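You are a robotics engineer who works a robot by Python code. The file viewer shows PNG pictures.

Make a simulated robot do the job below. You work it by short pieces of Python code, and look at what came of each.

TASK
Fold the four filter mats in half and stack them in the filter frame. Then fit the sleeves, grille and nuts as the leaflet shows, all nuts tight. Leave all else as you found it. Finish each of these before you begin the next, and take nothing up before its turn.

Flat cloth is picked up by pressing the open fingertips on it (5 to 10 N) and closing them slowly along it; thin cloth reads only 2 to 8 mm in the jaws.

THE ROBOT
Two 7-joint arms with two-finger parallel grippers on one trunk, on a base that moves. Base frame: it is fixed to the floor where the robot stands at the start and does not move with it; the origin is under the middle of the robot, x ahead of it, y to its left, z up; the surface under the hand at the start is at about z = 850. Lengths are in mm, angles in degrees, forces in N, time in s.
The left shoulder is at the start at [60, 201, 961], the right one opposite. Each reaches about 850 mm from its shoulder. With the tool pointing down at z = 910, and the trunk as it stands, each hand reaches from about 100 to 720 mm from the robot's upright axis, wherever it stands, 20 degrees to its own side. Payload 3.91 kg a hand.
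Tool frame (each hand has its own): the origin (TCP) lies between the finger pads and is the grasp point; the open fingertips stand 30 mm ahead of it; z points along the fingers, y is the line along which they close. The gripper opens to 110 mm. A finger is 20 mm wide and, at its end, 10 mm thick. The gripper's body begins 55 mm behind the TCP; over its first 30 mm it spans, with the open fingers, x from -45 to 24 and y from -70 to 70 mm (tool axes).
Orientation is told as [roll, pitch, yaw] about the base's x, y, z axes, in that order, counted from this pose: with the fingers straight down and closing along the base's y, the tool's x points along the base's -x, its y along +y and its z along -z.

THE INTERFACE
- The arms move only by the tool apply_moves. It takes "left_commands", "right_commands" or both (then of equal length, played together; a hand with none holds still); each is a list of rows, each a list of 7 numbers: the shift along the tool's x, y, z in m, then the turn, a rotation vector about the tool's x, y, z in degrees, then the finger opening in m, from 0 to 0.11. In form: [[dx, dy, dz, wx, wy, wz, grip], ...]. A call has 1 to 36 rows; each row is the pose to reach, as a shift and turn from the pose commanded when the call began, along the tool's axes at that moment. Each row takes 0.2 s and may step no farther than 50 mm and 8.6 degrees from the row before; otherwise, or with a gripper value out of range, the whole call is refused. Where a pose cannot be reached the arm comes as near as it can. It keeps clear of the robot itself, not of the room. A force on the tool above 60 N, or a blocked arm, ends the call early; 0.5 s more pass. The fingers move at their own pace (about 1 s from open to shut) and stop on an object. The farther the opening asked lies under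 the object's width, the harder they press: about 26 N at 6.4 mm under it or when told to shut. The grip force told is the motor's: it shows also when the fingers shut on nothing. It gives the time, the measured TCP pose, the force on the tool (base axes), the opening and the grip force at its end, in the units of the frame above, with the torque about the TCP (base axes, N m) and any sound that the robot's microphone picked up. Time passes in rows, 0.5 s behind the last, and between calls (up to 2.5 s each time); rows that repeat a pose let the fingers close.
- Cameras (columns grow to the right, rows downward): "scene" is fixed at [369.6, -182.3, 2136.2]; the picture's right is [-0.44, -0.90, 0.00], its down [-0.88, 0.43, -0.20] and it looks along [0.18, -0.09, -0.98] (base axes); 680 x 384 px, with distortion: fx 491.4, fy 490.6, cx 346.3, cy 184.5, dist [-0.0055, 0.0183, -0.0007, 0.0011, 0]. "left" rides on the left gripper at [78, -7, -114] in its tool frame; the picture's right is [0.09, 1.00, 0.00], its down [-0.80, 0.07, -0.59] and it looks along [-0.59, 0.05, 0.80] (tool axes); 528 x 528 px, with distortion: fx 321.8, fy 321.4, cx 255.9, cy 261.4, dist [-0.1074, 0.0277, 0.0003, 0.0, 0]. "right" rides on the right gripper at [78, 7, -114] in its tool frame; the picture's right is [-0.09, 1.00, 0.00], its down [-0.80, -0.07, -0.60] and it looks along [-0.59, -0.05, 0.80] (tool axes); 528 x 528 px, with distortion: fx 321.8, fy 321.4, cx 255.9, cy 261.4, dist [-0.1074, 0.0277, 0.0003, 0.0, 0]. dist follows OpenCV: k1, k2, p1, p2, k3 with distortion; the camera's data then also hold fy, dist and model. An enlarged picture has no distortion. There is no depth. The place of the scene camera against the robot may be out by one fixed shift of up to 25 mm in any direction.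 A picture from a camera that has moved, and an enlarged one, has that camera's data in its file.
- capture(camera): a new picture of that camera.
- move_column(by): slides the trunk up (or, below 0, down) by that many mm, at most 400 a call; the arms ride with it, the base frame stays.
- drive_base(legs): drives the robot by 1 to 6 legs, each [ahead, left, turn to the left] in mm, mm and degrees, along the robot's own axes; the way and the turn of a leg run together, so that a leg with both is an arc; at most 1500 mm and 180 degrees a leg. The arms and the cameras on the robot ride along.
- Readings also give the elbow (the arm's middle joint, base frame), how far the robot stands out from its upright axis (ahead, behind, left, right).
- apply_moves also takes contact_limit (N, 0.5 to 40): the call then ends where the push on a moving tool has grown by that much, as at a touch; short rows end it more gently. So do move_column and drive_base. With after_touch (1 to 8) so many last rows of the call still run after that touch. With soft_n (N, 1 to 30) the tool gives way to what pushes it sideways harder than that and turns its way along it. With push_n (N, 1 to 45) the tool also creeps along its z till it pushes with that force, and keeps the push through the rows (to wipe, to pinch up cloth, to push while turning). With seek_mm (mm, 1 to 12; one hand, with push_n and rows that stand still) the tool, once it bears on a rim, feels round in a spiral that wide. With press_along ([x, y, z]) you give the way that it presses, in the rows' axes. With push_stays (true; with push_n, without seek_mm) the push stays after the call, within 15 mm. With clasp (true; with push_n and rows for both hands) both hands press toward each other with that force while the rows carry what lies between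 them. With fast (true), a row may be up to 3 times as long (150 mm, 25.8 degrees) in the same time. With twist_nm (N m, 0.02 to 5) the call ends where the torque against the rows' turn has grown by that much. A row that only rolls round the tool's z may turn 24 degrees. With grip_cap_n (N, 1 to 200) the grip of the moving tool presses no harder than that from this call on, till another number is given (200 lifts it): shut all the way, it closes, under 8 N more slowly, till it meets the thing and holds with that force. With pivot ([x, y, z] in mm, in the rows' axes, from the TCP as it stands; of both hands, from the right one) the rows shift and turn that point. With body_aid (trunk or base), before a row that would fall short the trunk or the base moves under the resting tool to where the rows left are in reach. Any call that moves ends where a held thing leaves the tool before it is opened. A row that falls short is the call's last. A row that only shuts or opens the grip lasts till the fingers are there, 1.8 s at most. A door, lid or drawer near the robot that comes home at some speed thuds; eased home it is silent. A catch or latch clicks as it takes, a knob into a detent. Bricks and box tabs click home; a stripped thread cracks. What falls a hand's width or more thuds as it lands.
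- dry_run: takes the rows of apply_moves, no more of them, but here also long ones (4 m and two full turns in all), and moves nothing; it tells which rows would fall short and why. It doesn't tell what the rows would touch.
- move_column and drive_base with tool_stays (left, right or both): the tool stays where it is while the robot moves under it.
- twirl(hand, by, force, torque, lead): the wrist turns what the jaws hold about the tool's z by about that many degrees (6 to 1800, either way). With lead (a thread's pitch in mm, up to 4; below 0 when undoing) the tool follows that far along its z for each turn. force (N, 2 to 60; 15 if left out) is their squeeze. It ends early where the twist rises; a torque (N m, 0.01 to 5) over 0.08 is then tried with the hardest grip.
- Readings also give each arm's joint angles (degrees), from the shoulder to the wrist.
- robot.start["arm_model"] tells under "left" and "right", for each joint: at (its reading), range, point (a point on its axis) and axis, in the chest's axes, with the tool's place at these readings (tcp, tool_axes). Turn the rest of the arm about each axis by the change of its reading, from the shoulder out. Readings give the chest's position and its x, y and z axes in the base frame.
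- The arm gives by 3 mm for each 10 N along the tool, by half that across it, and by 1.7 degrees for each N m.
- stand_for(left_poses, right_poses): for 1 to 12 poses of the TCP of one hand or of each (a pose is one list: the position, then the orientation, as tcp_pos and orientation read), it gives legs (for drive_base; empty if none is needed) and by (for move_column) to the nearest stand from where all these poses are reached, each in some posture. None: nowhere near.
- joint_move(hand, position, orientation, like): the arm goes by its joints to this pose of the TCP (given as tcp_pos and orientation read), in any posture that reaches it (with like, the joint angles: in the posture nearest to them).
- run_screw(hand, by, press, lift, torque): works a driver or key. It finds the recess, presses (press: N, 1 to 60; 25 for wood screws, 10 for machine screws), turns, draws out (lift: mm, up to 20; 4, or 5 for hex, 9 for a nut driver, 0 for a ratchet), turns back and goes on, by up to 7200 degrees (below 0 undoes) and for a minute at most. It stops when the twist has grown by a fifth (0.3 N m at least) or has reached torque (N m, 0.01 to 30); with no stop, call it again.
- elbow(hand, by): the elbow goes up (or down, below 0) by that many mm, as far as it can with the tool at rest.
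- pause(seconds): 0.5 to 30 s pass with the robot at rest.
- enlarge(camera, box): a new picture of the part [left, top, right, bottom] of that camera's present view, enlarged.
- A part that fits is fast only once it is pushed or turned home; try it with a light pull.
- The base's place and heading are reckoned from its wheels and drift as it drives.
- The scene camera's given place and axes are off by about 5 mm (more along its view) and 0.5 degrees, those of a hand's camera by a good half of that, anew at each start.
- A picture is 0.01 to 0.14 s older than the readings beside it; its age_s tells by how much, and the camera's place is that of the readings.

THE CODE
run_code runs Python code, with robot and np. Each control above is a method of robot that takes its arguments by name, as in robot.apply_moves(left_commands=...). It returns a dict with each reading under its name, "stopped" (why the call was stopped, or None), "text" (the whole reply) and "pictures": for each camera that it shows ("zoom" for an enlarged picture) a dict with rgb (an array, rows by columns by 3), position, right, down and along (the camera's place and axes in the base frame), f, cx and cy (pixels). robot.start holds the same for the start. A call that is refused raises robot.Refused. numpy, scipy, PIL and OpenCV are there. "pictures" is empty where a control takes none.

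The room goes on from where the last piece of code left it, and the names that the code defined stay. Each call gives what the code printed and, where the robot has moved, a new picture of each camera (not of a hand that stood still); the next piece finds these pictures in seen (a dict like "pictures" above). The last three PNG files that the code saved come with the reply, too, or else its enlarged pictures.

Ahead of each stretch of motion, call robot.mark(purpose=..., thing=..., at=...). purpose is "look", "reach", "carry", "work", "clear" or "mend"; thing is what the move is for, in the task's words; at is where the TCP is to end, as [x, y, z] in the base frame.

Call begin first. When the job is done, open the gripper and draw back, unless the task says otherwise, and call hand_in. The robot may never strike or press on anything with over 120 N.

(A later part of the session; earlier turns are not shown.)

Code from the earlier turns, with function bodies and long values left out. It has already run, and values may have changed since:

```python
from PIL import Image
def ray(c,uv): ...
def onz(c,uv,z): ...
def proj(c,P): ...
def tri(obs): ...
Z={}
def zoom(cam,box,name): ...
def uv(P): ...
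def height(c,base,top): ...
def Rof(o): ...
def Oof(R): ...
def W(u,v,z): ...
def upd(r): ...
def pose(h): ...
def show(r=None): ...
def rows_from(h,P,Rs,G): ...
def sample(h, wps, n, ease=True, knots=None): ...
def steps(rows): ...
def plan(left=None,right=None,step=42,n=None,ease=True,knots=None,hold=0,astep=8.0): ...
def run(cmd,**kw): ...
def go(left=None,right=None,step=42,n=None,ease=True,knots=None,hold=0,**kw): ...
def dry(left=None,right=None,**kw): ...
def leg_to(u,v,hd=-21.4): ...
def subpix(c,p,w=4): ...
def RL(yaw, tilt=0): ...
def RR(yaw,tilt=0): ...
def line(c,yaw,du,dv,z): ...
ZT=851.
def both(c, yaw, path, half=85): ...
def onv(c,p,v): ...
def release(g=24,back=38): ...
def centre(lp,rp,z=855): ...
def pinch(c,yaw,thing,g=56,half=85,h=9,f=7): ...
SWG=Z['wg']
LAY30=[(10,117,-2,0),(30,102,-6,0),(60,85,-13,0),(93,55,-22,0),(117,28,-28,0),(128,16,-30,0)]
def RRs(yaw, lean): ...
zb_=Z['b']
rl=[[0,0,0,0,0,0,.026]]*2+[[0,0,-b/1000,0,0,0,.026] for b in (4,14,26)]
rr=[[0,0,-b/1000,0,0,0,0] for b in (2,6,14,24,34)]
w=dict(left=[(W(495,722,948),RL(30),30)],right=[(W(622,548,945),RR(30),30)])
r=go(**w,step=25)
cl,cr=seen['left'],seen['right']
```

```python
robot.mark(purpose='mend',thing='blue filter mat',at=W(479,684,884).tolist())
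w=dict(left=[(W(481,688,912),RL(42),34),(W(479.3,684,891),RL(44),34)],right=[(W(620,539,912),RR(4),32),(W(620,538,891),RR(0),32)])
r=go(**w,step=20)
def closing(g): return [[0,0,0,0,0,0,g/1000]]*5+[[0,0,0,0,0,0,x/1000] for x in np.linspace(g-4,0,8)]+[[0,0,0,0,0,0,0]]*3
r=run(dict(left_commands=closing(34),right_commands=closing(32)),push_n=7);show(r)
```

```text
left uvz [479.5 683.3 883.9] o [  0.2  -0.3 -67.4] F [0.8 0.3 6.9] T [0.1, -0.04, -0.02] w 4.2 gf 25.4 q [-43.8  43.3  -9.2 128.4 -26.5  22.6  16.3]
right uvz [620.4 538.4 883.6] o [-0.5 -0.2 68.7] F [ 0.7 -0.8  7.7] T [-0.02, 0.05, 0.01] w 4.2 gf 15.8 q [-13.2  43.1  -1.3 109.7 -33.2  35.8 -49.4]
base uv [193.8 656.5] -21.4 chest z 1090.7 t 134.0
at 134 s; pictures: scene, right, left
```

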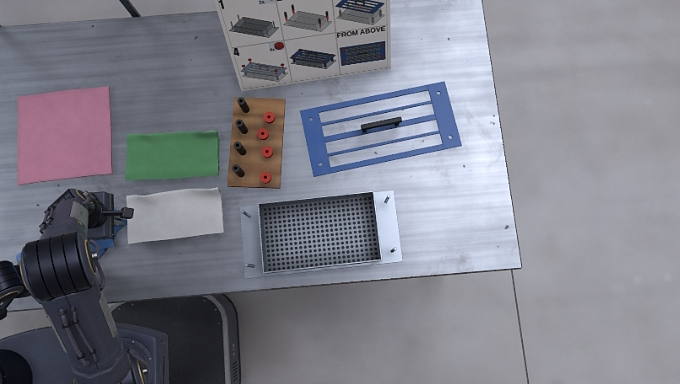

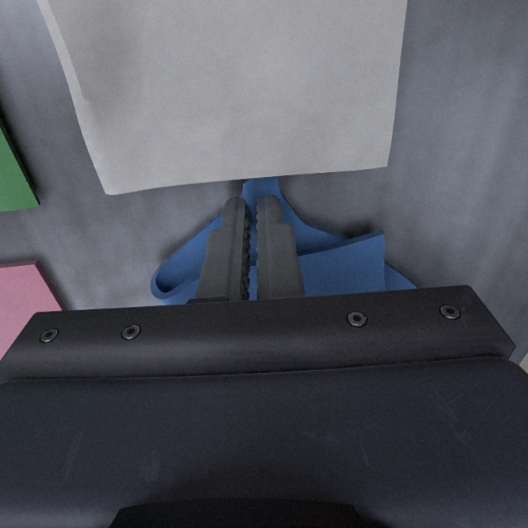

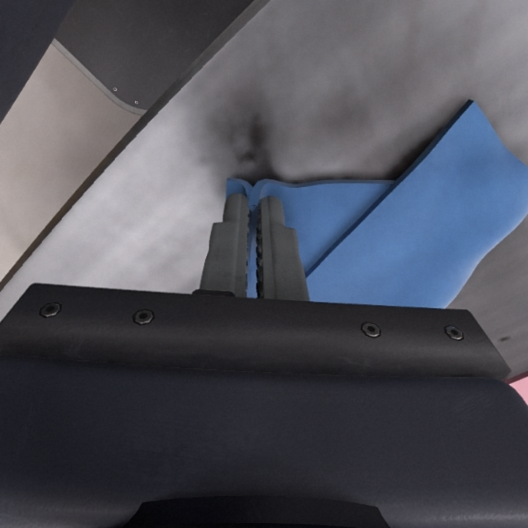

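```python
def corners(path):
    L=[];Rr=[]
    for u,v,h,y,d,g in path:
        L.append((line((u,v),y,0,d/2,ZT+30+h),RL(y),g));Rr.append((line((u,v),y,0,-d/2,ZT+30+h),RR(y-44),g))
    return dict(left=L,right=Rr)
w=corners([(545,638,14,43,202,0),(570,670,110,30,203,0),(630,690,220,10,205,0),(712,695,275,0,206,0)])
dry(**w,step=22)
robot.mark(purpose='mend',thing='blue filter mat',at=w['left'][-1][0].tolist())
r=go(**w,step=22);show(r)
zoom('scene',[0,130,240,280],'c')
```

```text
every row is in reach
left uvz [ 712.8  800.4 1152. ] o [  -0.5   -0.4 -111.2] F [ 0.1 -0.5 -0.2] T [0.05, 0.04, 0.06] w 4.0 gf 26.0 q [-15.7  31.1   2.8  69.4 -20.1  86.4 -69.1]
right uvz [ 712.9  592.8 1152.6] o [ 0.1  0.4 24.8] F [0.2 0.3 0.2] T [-0.02, 0.03, 0.04] w 4.0 gf 15.4 q [-27.2  37.4  -2.4  64.6 -16.7  87.3 -18.8]
base uv [193.8 656.5] -21.5 chest z 1090.7 t 139.6
at 141 s; pictures: scene, right, left, c.png
```

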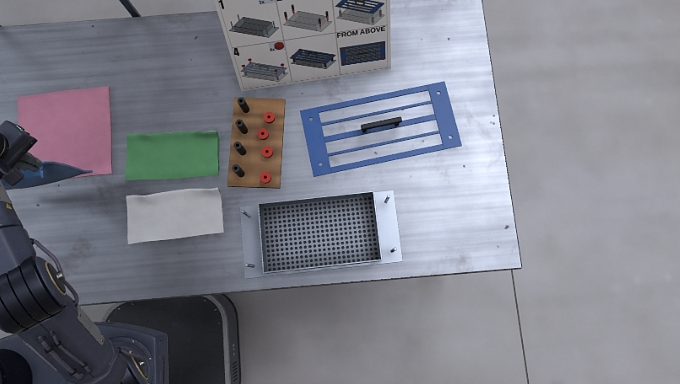

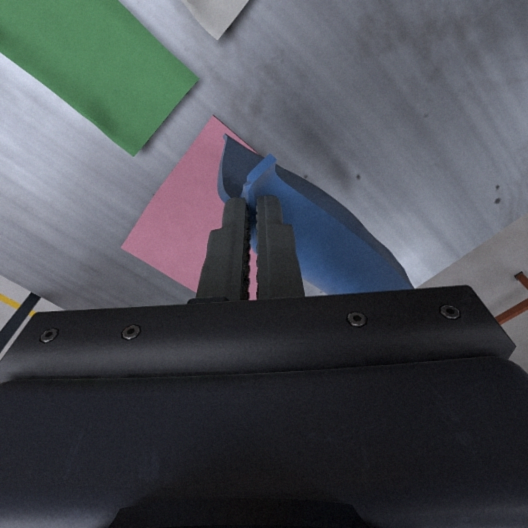

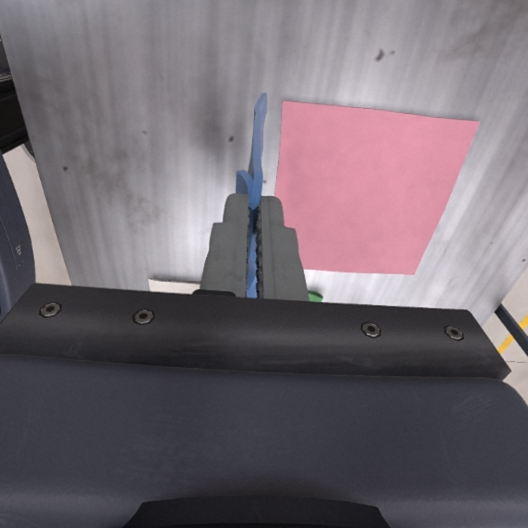

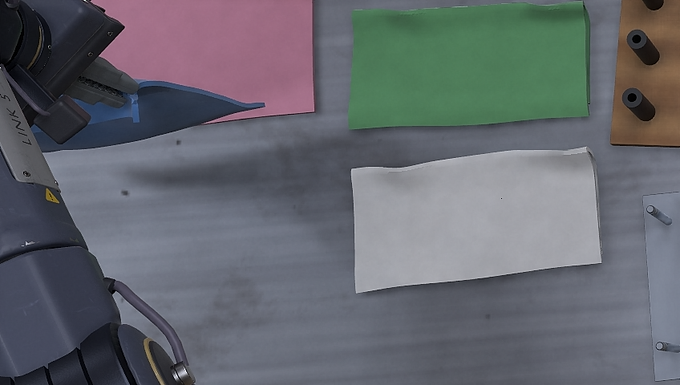

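```python
w=corners([(706,695,240,0,206,0),(686,695,214,0,207,0),(650,695,193,0,207,0),(590,695,135,0,207,0),(522,695,62,0,207,0),(478,695,16,0,208,0),(468,695,6,0,208,0)])
dry(**w,step=20)
robot.mark(purpose='mend',thing='blue filter mat',at=w['left'][-1][0].tolist())
r=go(**w,step=20);show(r)
```

```text
every row is in reach
left uvz [468.9 800.4 886. ] o [   0.     0.1 -111.5] F [ 0.5  0.  -0.2] T [-0.04, 0.07, 0.07] w 4.0 gf 26.1 q [-24.5  31.6 -11.6 140.2 -45.3  19.1 -31.6]
right uvz [467.8 591.6 887.4] o [ 0.1 -0.2 24.5] F [0.5 0.1 0.3] T [0.01, 0.05, 0.04] w 4.0 gf 15.5 q [-40.8  39.1 -10.9 134.2 -30.2  20.3  15.3]
base uv [193.8 656.5] -21.5 chest z 1090.7 t 147.0
at 147 s; pictures: scene, right, left
```

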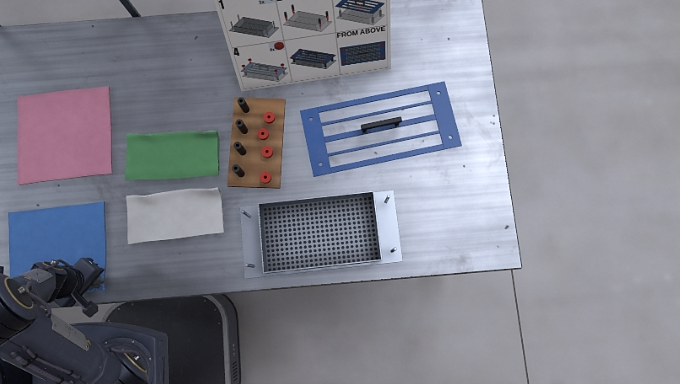

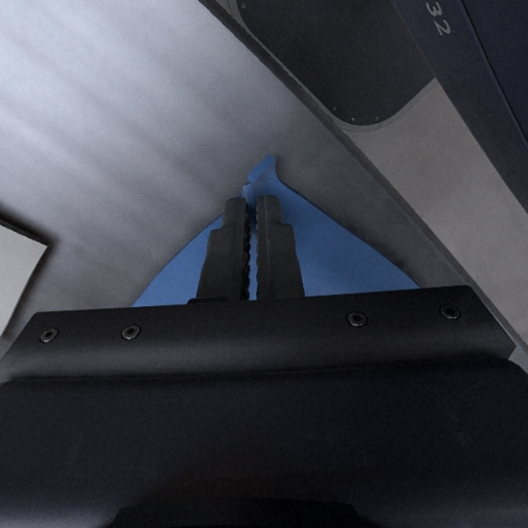

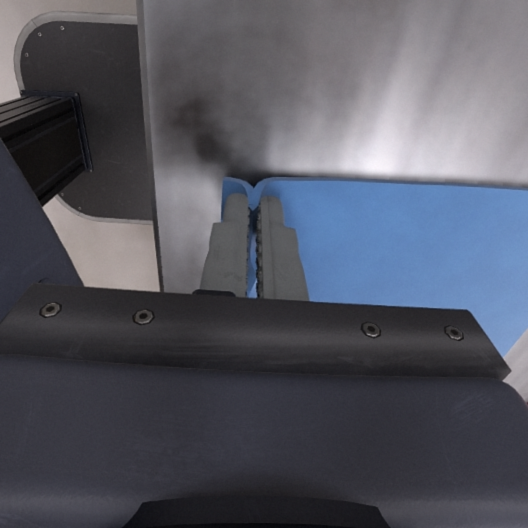

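```python
robot.mark(purpose='mend',thing='blue filter mat',at=W(455,800,884).tolist())
w=dict(left=[(W(468,800,884),RL(0),6),(W(455,800,884),RL(0),32),(W(455,800,896),RL(0),34)],right=[(W(467,591,884.5),RR(-44),6),(W(466,590,884.5),RR(-44),30),(W(466,590,896),RR(-44),32)])
r=go(**w,n=9,ease=False,knots=np.array([2,7,9])/9)
c=(565,696);yaw=0
w=both(c,yaw,[(0,74,0,56)]);w['left'].insert(0,(W(475,797,925),RL(0),42));w['right'].insert(0,(W(482,594,925),RR(-32),42))
robot.mark(purpose='reach',thing='blue filter mat',at=line(c,yaw,0,85,884).tolist())
r=go(**w,step=30);show(r)
```

```text
left uvz [565.2 780.7 954.8] o [  -0.1    0.1 -111.5] F [ 0.1  0.1 -0.4] T [-0.02, 0.02, -0.01] w 56.5 gf 0.1 q [-17.2  27.3  -0.1 119.5 -28.7  43.1 -50.1]
right uvz [565.6 610.4 954.9] o [ 0.2 -0.2 68.8] F [0.2 0.2 0.3] T [-0.03, 0.02, -0.01] w 54.8 gf 0.1 q [-22.5  34.9   7.6 113.8 -30.7  46.  -36.8]
base uv [193.8 656.5] -21.5 chest z 1090.7 t 151.3
at 151 s; pictures: scene, right, left
```

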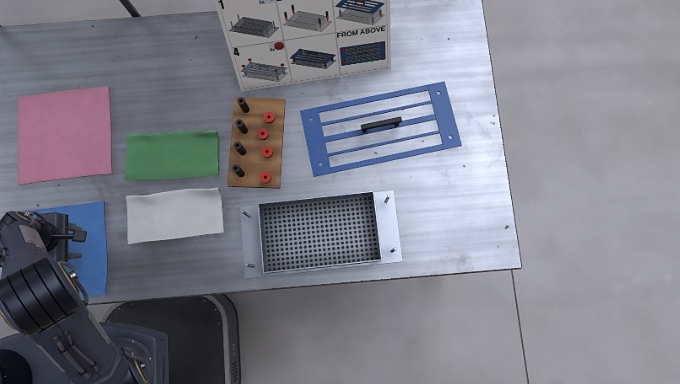

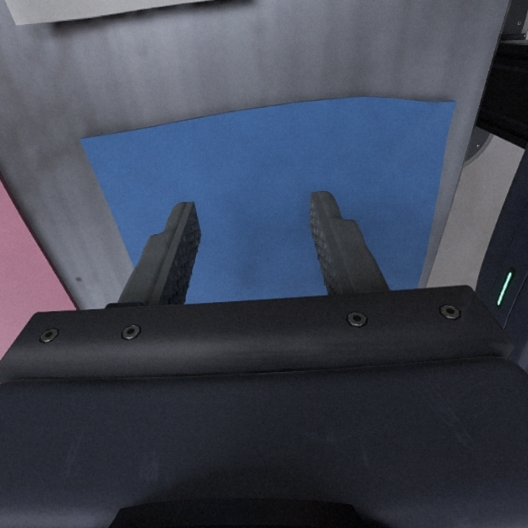

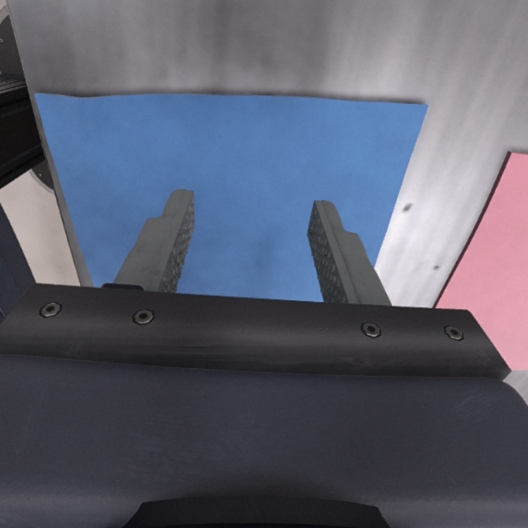

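```python
c,yaw=centre([(34,93),(428,105)],[(456,101),(80,139)])
def pinch(c,yaw,thing,g=56,half=85,h=8,f=8):
    w=both(c,yaw,[(0,h,0,g)],half)
    robot.mark(purpose='reach',thing=thing,at=(w['left'][0][0]-[0,0,6]).tolist())
    r=go(**w,step=22)
    if r['stopped']: show(r);return r
    robot.mark(purpose='work',thing=thing,at=(w['left'][0][0]-[0,0,6]).tolist())
    rows=[[0,0,0,0,0,0,g/1000]]*7+[[0,0,0,0,0,0,x/1000] for x in np.linspace(g-4,0,14)]+[[0,0,0,0,0,0,0]]*3
    r=run(dict(left_commands=rows,right_commands=rows),push_n=f);show(r);return r
c=c-[2,0]
r=pinch(c,yaw,'blue filter mat')
```

```text
[421.6 821.4 855.  669.8 834.2 855. ] 248.5 | [435.7 575.8 855.  680.2 579.  855. ] 244.5
centre [551.8 702.6 855. ] yaws 2.787248978668305 1.8657677513532622
left uvz [546.3 786.8 883.7] o [   0.1   -0.4 -108.8] F [ 0.8 -0.6  7.7] T [0.0, 0.03, -0.03] w 4.4 gf 25.9 q [-17.8  36.8  -6.4 125.1 -35.9  27.  -41.5]
right uvz [553.1 618.3 883.9] o [-0.1 -0.3 71.1] F [0.2 0.7 7.5] T [0.01, 0.0, 0.0] w 5.3 gf 26.2 q [-24.7  45.    2.8 116.8 -37.8  33.2 -31.1]
base uv [193.8 656.5] -21.5 chest z 1090.7 t 160.6
at 161 s; pictures: scene, right, left
```

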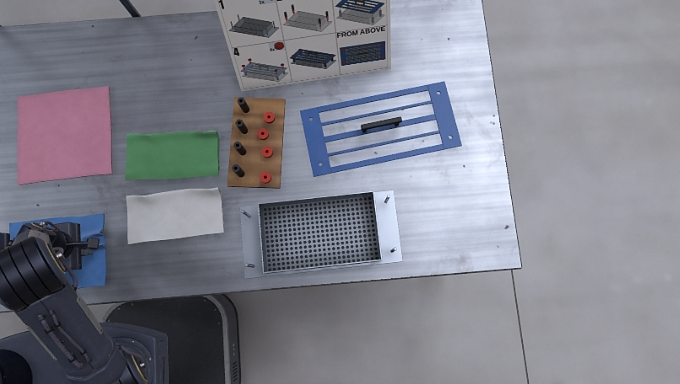

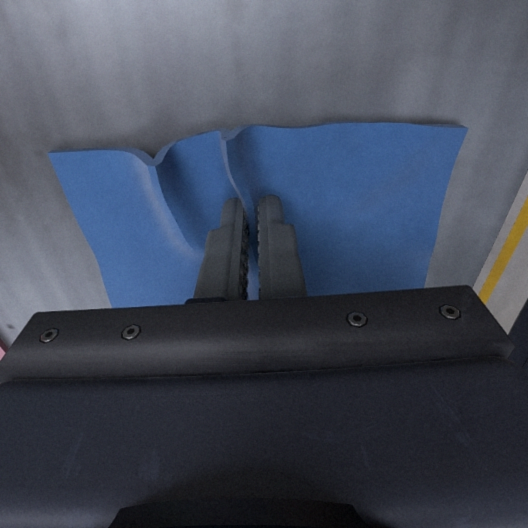

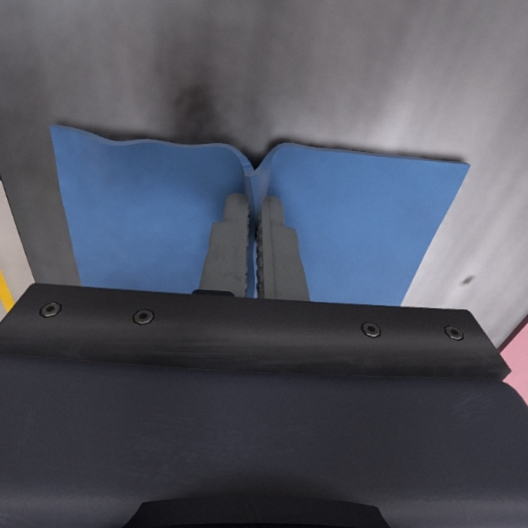

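```python
cl,cr=seen['left'],seen['right']
pl,pr=uv(pose('left')[0]),uv(pose('right')[0])
a=uv(onz(cl,[(50,125),(470,164)],856));b=uv(onz(cr,[(467,128),(48,153)],856))
print('L near/far',a[:,:2].ravel(),a[:,0]-pl[0]+2,'R near/far',b[:,:2].ravel(),b[:,0]-pr[0]-2)
zoom('right',[100,100,310,310],'a');zoom('scene',[0,195,130,300],'c')
```

```text
L near/far [451.7 823.  641.9 830.6] [-92.6  97.6] R near/far [459.1 576.8 646.5 579.3] [-96.   91.3]
at 161 s; pictures: a.png, c.png
```

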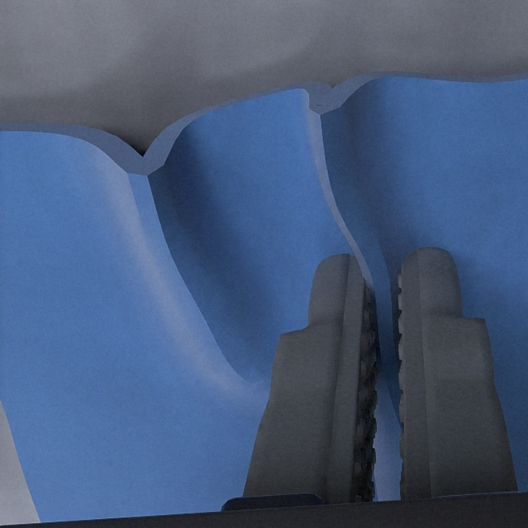

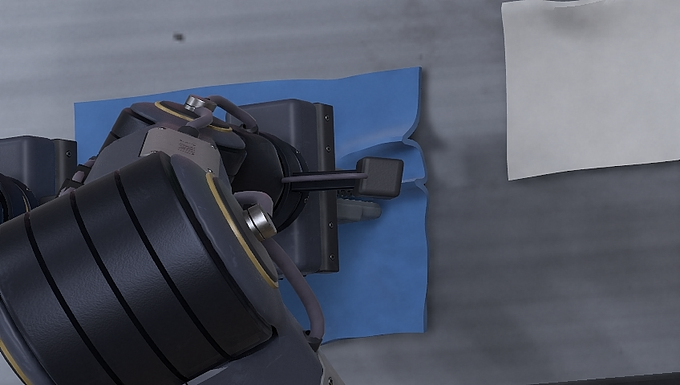

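```python
w=both(c,yaw,[(-1,60,0,0),(-8,110,0,0),(-22,134,0,0)],half=85.5)
robot.mark(purpose='work',thing='blue filter mat',at=w['left'][-1][0].tolist())
r=go(**w,step=18);show(r)
zoom('left',[190,60,330,200],'a');zoom('right',[190,60,330,200],'b')
```

```text
left uvz [ 524.2  786.9 1012.1] o [  -0.4    0.2 -108.9] F [-0.1 -0.7 -0.7] T [0.09, 0.0, -0.03] w 4.4 gf 25.8 q [-19.9  14.5   2.4 123.6 -24.3  52.8 -48.4]
right uvz [ 531.7  616.5 1011.8] o [ 0.2  0.3 71. ] F [ 0.4  0.  -0.1] T [0.02, 0.06, -0.01] w 4.4 gf 26.4 q [-25.5  25.8  11.8 115.6 -26.4  54.8 -37.3]
base uv [193.8 656.5] -21.5 chest z 1090.7 t 163.1
at 164 s; pictures: scene, right, left, a.png, b.png
```

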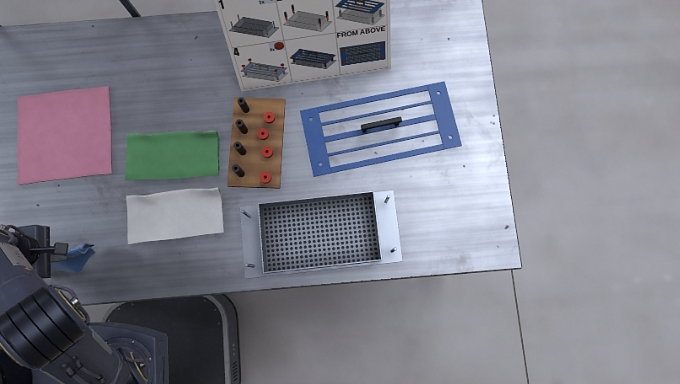

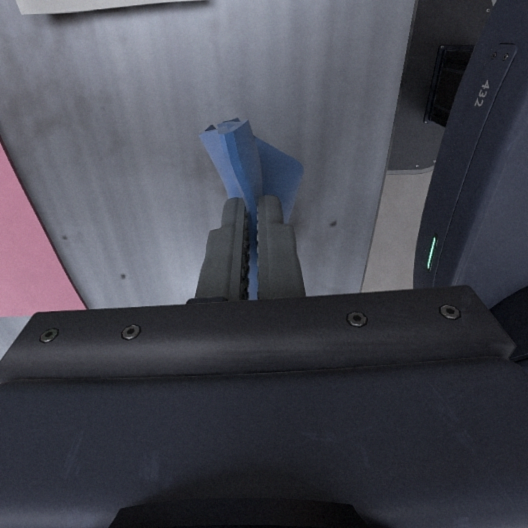

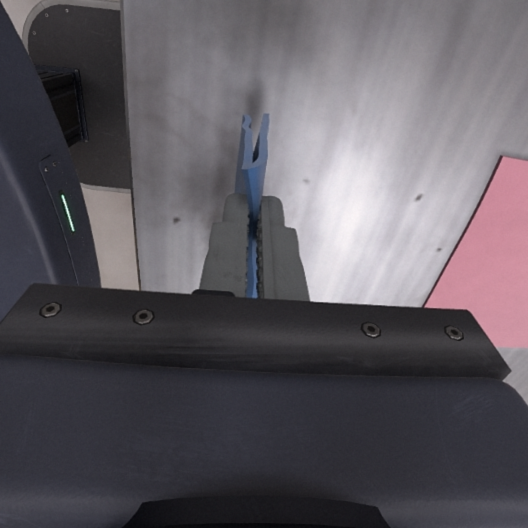

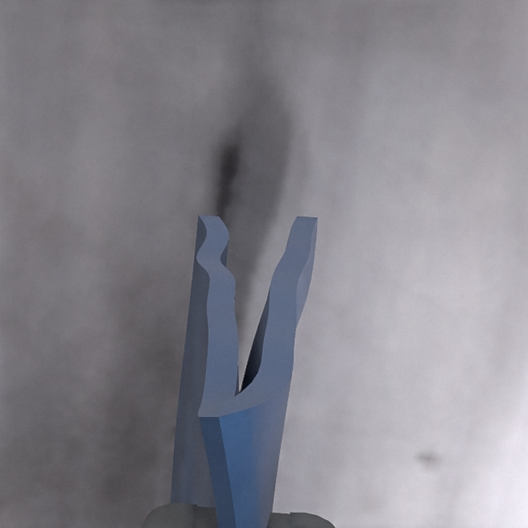

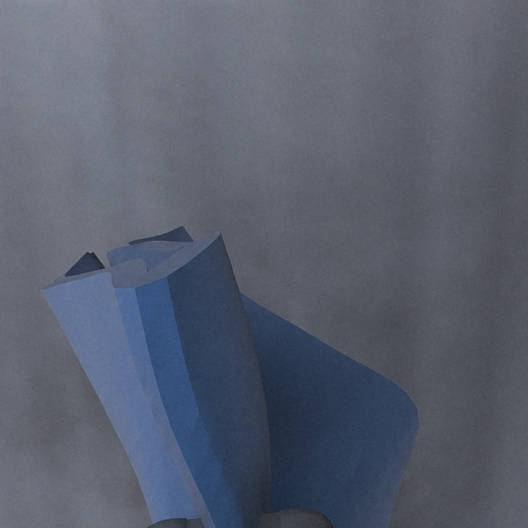

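```python
zoom('scene',[30,225,120,285],'a');zoom('right',[195,105,315,225],'b')
r=robot.capture(camera='left');Image.fromarray(r['pictures']['left']['rgb']).save('c.png')
```

```text
at 164 s; pictures: a.png, b.png, c.png
```

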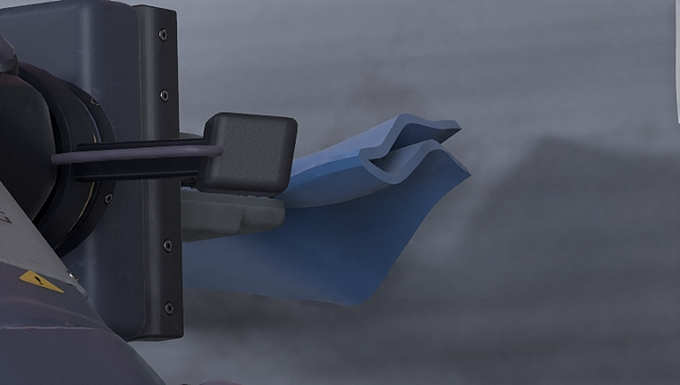

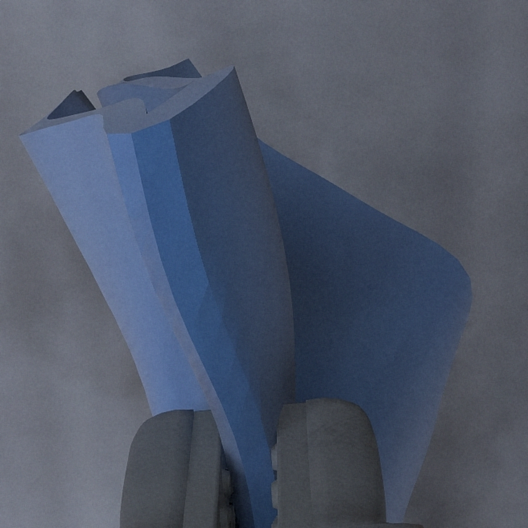

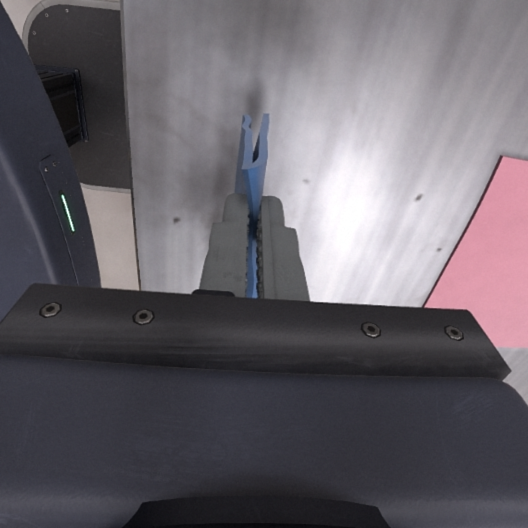

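```python
robot.mark(purpose='mend',thing='blue filter mat',at=pose('right')[0].tolist())
p,_=pose('right')
r=go(right=[(p+W(0,-1.5,0),RRs(yaw,-14),0)],n=5);show(r)
zoom('scene',[30,225,120,285],'a');zoom('right',[190,60,330,200],'b')
```

```text
left uvz [ 524.1  787.2 1011.9] o [  -0.3    0.1 -108.9] F [-0.6 -2.2  0. ] T [0.02, 0.02, -0.02] w 4.4 gf 25.7 q [-19.8  14.5   2.4 123.7 -24.3  52.6 -48.5]
right uvz [ 531.5  616.1 1012. ] o [-0.2 13.8 71. ] F [1.2 1.8 0.3] T [0.05, 0.09, -0.02] w 4.4 gf 24.9 q [-33.7  31.5   9.2 111.4 -32.9  65.7 -28.7]
base uv [193.8 656.5] -21.5 chest z 1090.7 t 165.4
at 166 s; pictures: scene, right, a.png, b.png
```

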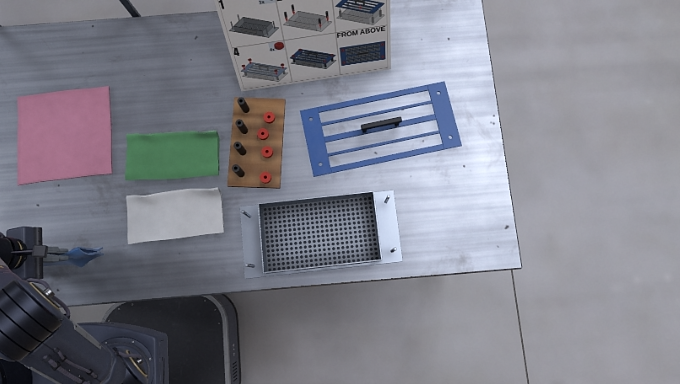

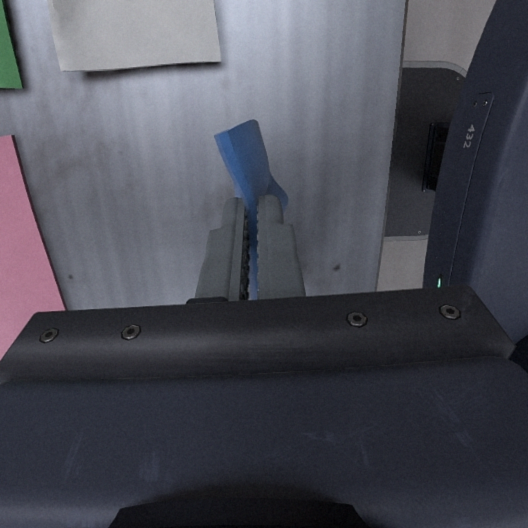

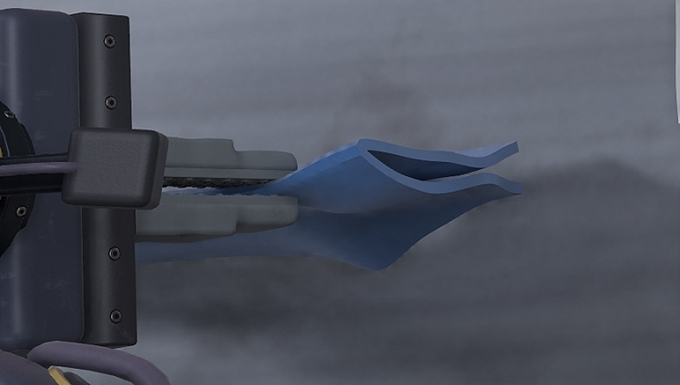

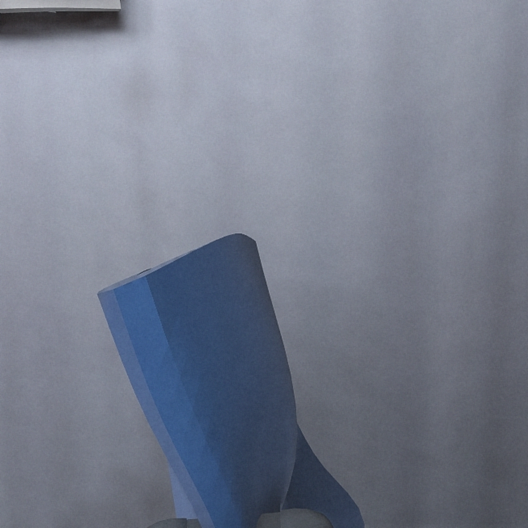

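```python
w=both(c,yaw,[(-22+a,h,t,g) for a,h,t,g in LAY30],half=85.5)
dR=RR(yaw).T@RRs(yaw,-14)
w['right']=[(p,R@dR,g) for p,R,g in w['right']]
dry(**w,step=16)
robot.mark(purpose='work',thing='blue filter mat',at=w['left'][-1][0].tolist())
r=go(**w,step=16);show(r)
zoom('left',[60,30,300,270],'a');zoom('right',[210,30,450,270],'b');zoom('scene',[0,185,140,275],'c')
```

```text
every row is in reach
left uvz [667.5 793.7 893.6] o [ -29.7    0.2 -108.8] F [-1.2 -3.8  1. ] T [0.04, -0.14, -0.06] w 4.2 gf 26.3 q [ -4.5  58.6   1.7  74.5 -14.9  79.6 -69.1]
right uvz [674.6 621.8 892.2] o [30.7 12.2 78. ] F [1.  2.7 0.1] T [0.02, -0.07, -0.03] w 4.4 gf 25.1 q [-17.4  71.7   7.7  60.1 -25.5  92.  -58.8]
base uv [193.8 656.5] -21.5 chest z 1090.7 t 169.2
at 169 s; pictures: scene, right, left, a.png, b.png, c.png
```

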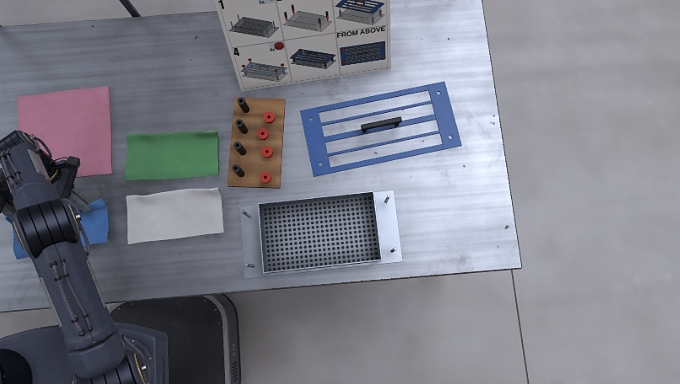

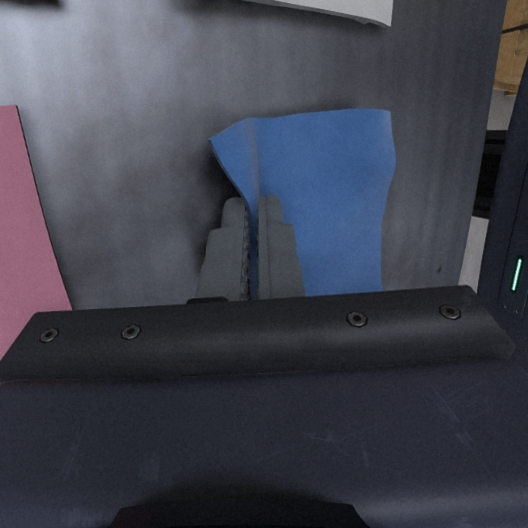

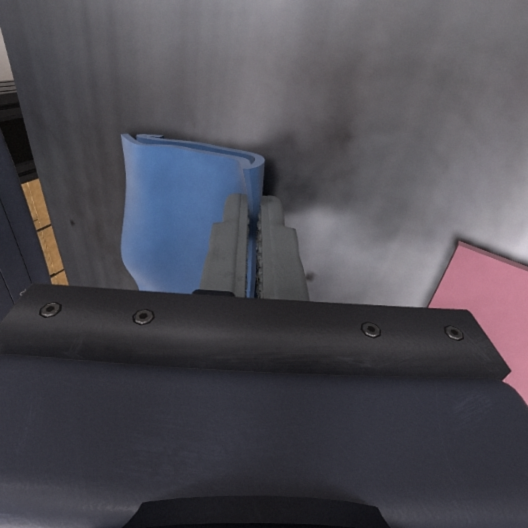

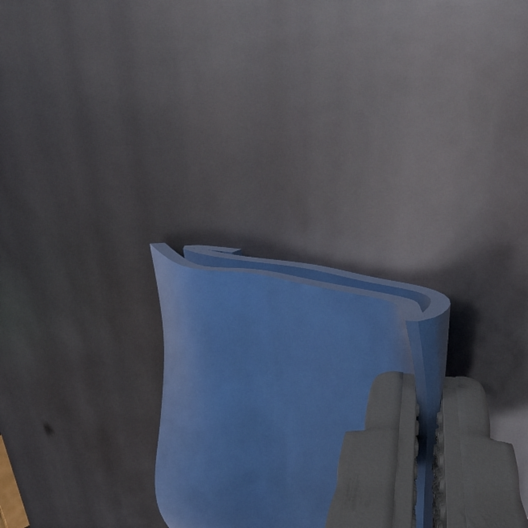

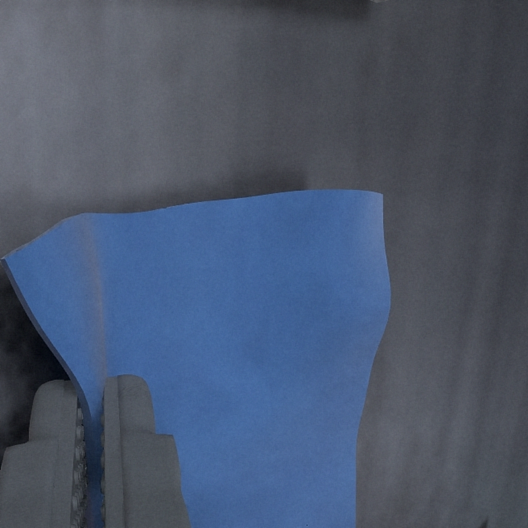

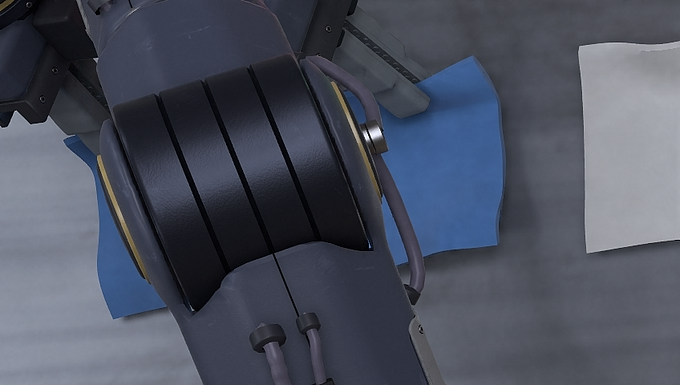

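```python
def bothL(c,yaw,path,half=85,lean=0):
    w=both(c,yaw,path,half);dR=RR(yaw).T@RRs(yaw,-lean)
    w['right']=[(p,R@dR,g) for p,R,g in w['right']];return w
w=bothL(c,yaw,[(70,60,-20,0),(20,115,-5,0),(-30,132,0,0),(-72,128,0,0)],half=84.8,lean=14)
robot.mark(purpose='mend',thing='blue filter mat',at=w['left'][-1][0].tolist())
r=go(**w,step=20);show(r)
zoom('left',[190,60,330,200],'a');zoom('right',[190,60,330,200],'b');zoom('scene',[20,235,130,305],'c')
```

```text
left uvz [ 474.4  784.7 1009.4] o [  -0.3   -0.1 -109. ] F [-0.5 -1.6 -0.2] T [0.03, 0.09, 0.0] w 4.2 gf 25.8 q [-21.7   8.7   5.1 132.2 -24.   51.1 -43.6]
right uvz [ 481.8  613.8 1009.5] o [ 0.2 14.2 71.3] F [0.8 1.2 0.1] T [0.09, 0.12, -0.03] w 4.4 gf 25.3 q [-37.2  28.   11.  119.  -31.   64.2 -23.3]
base uv [193.8 656.5] -21.5 chest z 1090.7 t 173.1
at 175 s; pictures: scene, right, left, a.png, b.png, c.png
```

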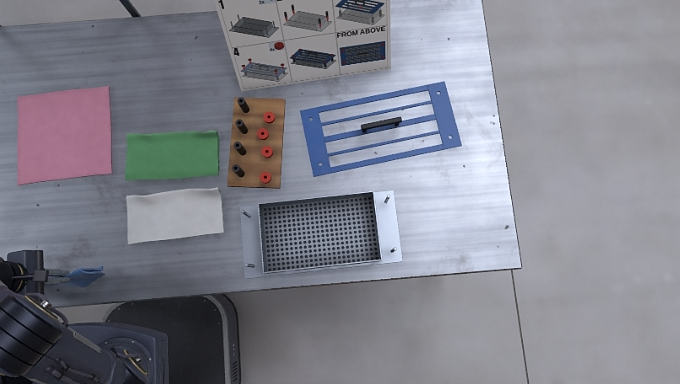

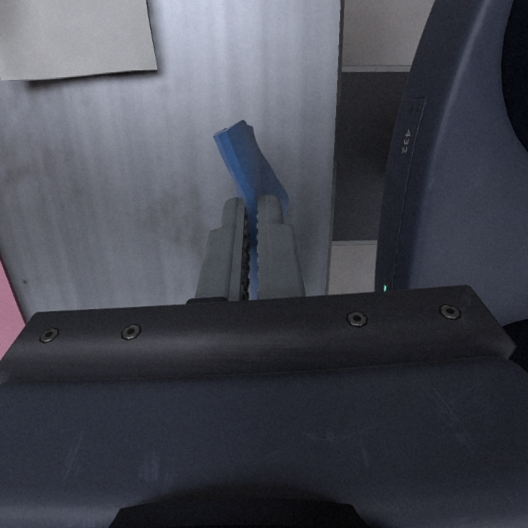

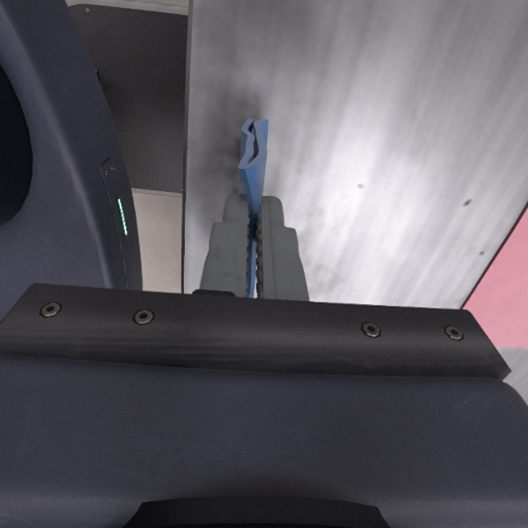

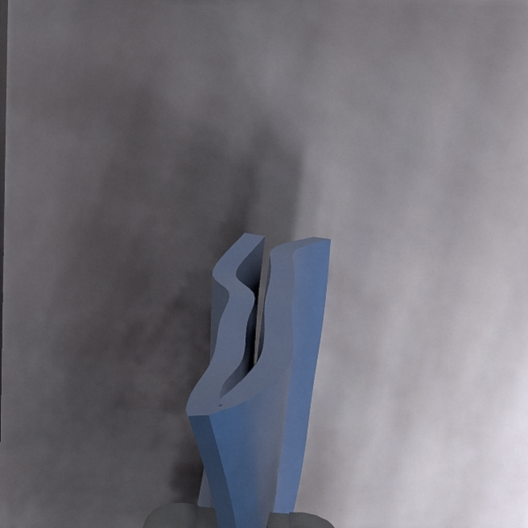

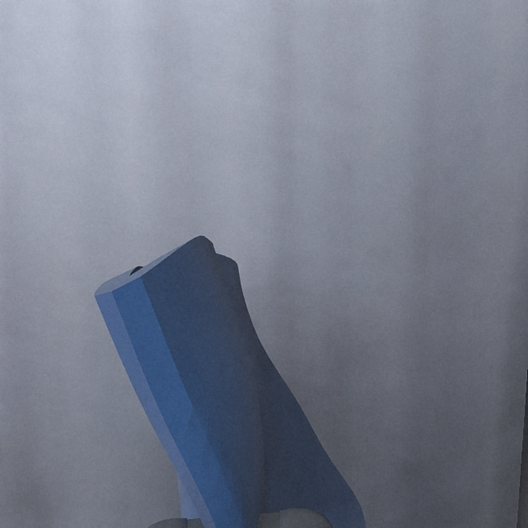

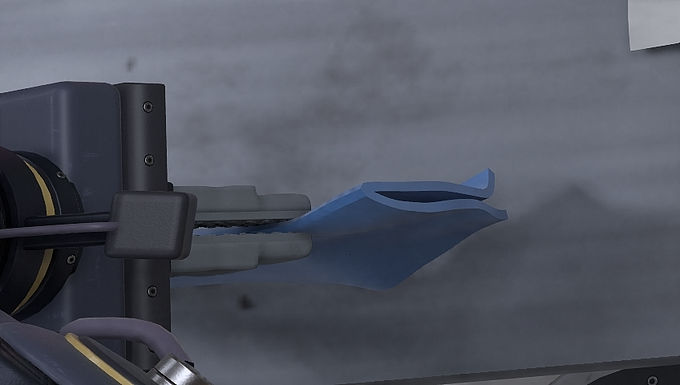

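```python
s0=708-c[0]
w=bothL(c,yaw,[(s0-60,132,0,0),(s0,122,0,0)],half=84.8,lean=14)
robot.mark(purpose='mend',thing='blue filter mat',at=line(c,yaw,s0-160,85,893).tolist())
r=go(**w,step=26)
LAYS=[(12,110,1,0),(32,102,3,0),(62,92,7,0),(90,79,12,0),(122,52,18,0),(148,26,22,0),(160,15,24,0)]
w=bothL(c,yaw,[(s0-a,h,t,g) for a,h,t,g in LAYS],half=84.8,lean=14)
dry(**w,step=16)
r=go(**w,step=16);show(r)
zoom('left',[210,30,450,270],'a');zoom('right',[60,30,300,270],'b');zoom('scene',[0,195,140,285],'c')
```

```text
every row is in reach
left uvz [532.6 786.4 893.7] o [  24.     0.  -108.8] F [ 0.7  0.  -0.6] T [0.0, 0.09, -0.02] w 4.2 gf 25.9 q [-67.2  53.4 -54.8 142.6 -41.8 -17.1 -18.5]
right uvz [539.9 617.8 893.4] o [-24.6  12.8  65.1] F [0.6 0.  0.3] T [0.05, 0.16, -0.03] w 4.4 gf 24.8 q [-53.8  49.1 -11.7 126.6 -72.8  33.3  23.1]
base uv [193.8 656.5] -21.5 chest z 1090.2 t 183.1
at 183 s; pictures: scene, right, left, a.png, b.png, c.png
```

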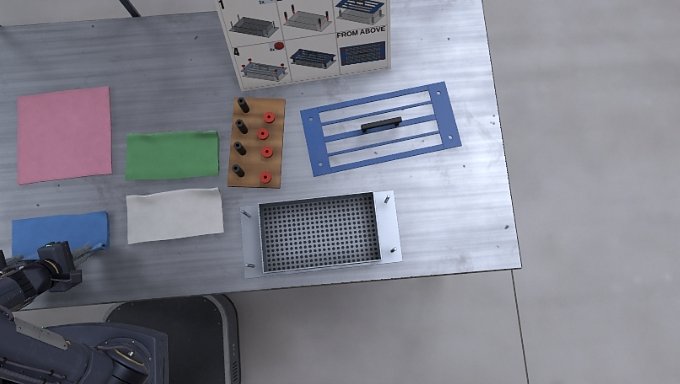

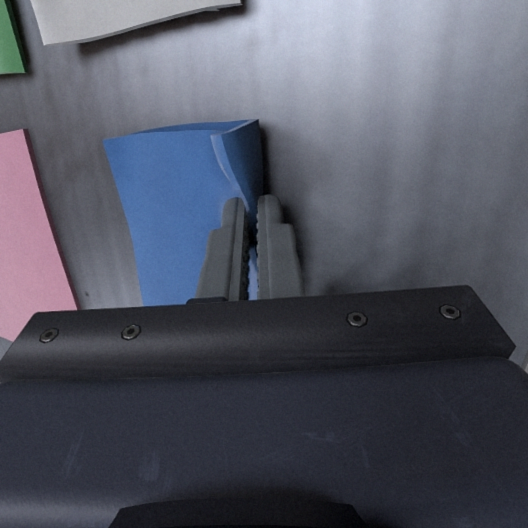

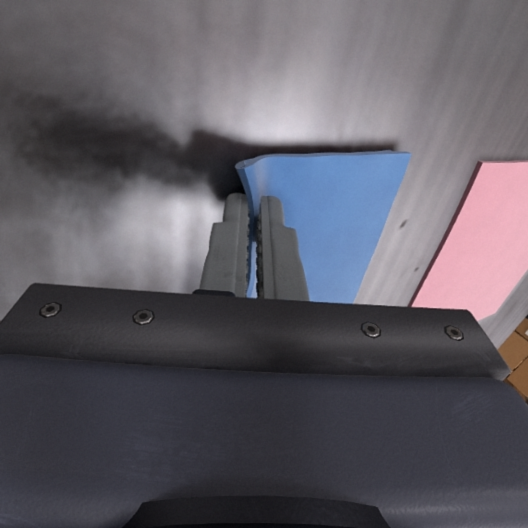

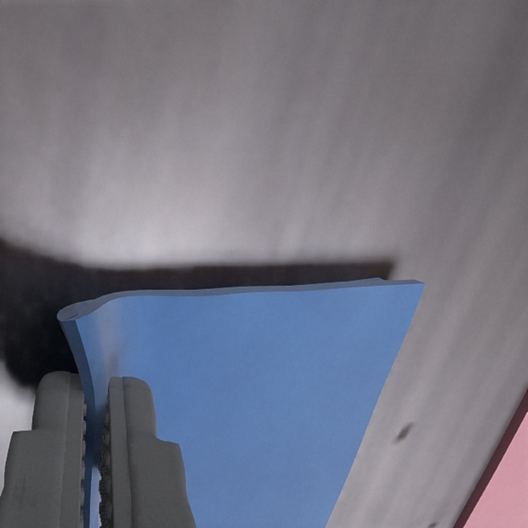

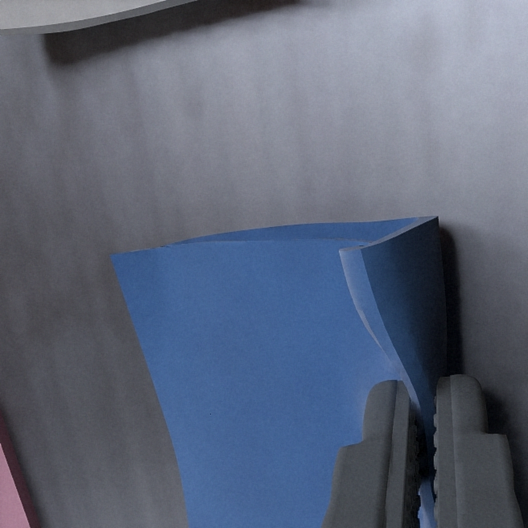

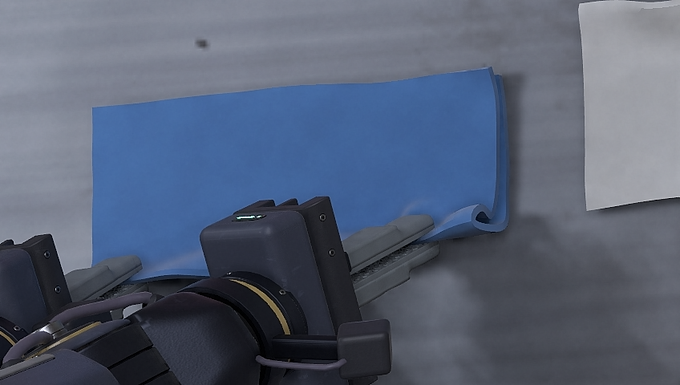

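```python
e=s0-160
path=[(e,15,24,20),(e-2,15,20,36),(e-12,15,12,40),(e-34,17,4,42),(e-42,30,0,44),(e-35,62,0,50),(e,80,0,56)]
w=both(c,yaw,path,half=85)
dv=[0,-2,-16,-26,-26,-15,0];ln=[14,12,8,2,0,0,0]
w['right']=[(p+W(0,d,0),R@(RR(yaw).T@RRs(yaw,-l)),g) for (p,R,g),d,l in zip(w['right'],dv,ln)]
kn=np.array([1,2.5,5,8,10,12.5,15])/15
dry(**w,n=15,ease=False,knots=kn)
robot.mark(purpose='clear',thing='blue filter mat',at=w['left'][-1][0].tolist())
r=go(**w,n=15,ease=False,knots=kn);show(r)
zoom('left',[160,60,440,300],'a');zoom('right',[80,60,340,300],'b')
```

```text
every row is in reach
left uvz [543.7 787.8 960.8] o [  -0.3    0.  -108.9] F [ 0.  -0.3 -0.1] T [0.05, 0.01, -0.01] w 57.0 gf 0.0 q [-18.6  23.6  -1.5 123.5 -27.8  42.7 -48. ]
right uvz [551.1 618.1 961. ] o [ 0.   0.1 71.3] F [ 0.6 -0.1  0.1] T [0.02, 0.07, -0.01] w 56.5 gf 0.0 q [-19.4  34.3  14.8 115.4 -34.8  48.3 -32.9]
base uv [193.8 656.5] -21.5 chest z 1090.2 t 186.7
at 187 s; pictures: scene, right, left, a.png, b.png
```

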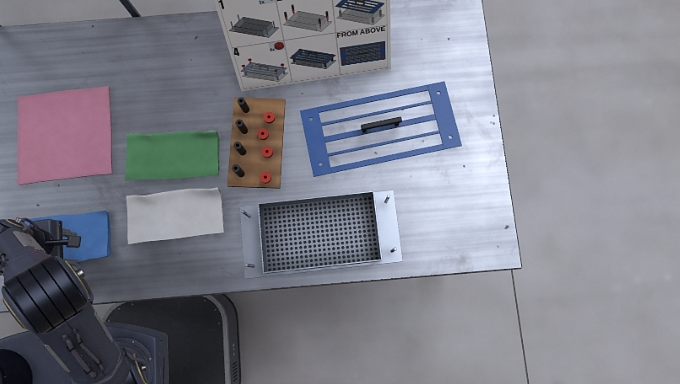

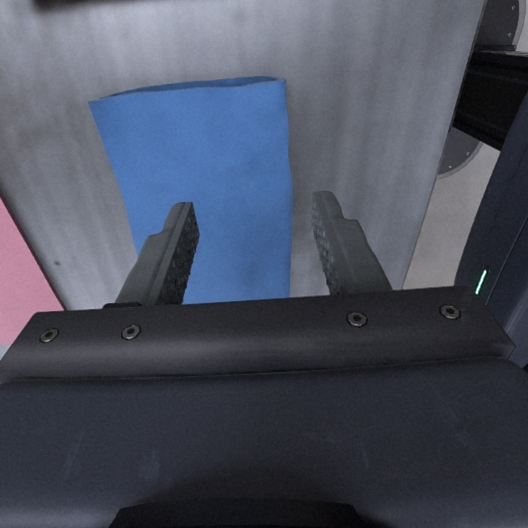

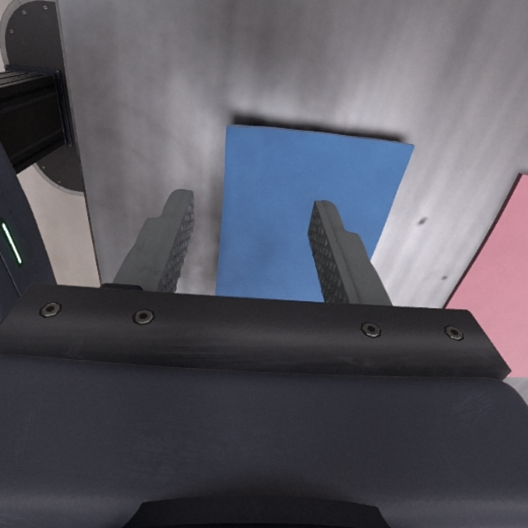

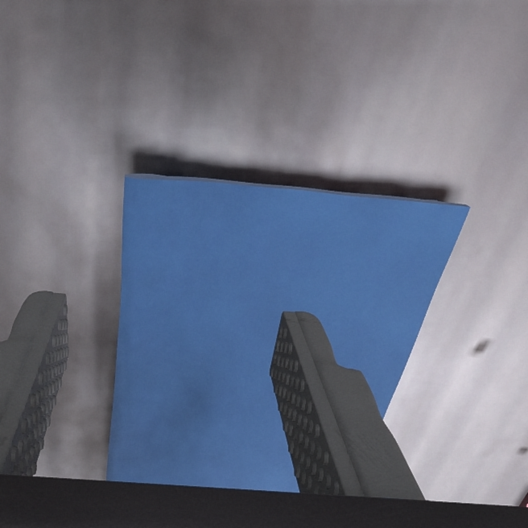

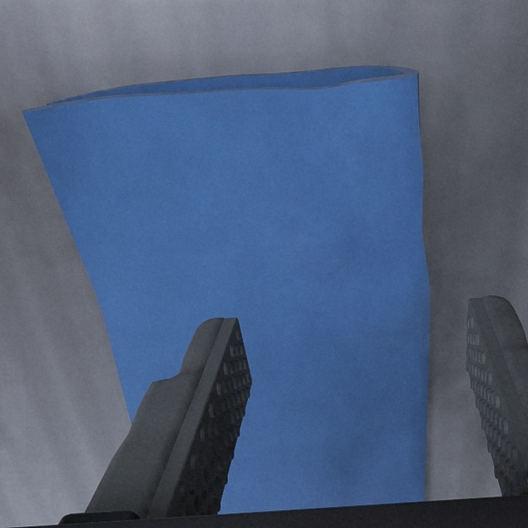

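```python
cl,cr=seen['left'],seen['right']
print('blue crease/free L',uv(onz(cl,[(226,125),(415,145)],861)),'R',uv(onz(cr,[(286,79),(88,102)],861)))
c=(869,694);yaw=2.2
w=both(c,yaw,[(0,74,0,56)]);dry(**w,step=35)
robot.mark(purpose='reach',thing='pink filter mat',at=line(c,yaw,0,85,884).tolist())
r=go(**w,step=38);show(r)
zoom('scene',[0,185,240,285],'bw');SBW=Z['bw']
```

```text
blue crease/free L [[520.8 814.6 861. ]
 [647.  820.1 861. ]] R [[531.3 563.6 861. ]
 [655.  569.  861. ]]
every row is in reach
left uvz [866.7 777.6 956.4] o [   0.1   -0.1 -109. ] F [ 0.  -0.5 -0.1] T [0.07, 0.01, -0.01] w 57.0 gf 0.1 q [ -8.6  69.3   2.3  35.1 -22.3  79.6 -73.3]
right uvz [873.  608.3 955.2] o [-0.1  0.2 70.7] F [ 0.3 -0.1  0.2] T [0.03, 0.05, -0.02] w 56.5 gf 0.0 q [-13.3  79.3  13.2  20.  -32.5  87.4 -72.5]
base uv [193.8 656.5] -21.5 chest z 1090.2 t 189.8
at 190 s; pictures: scene, right, left, bw.png
```

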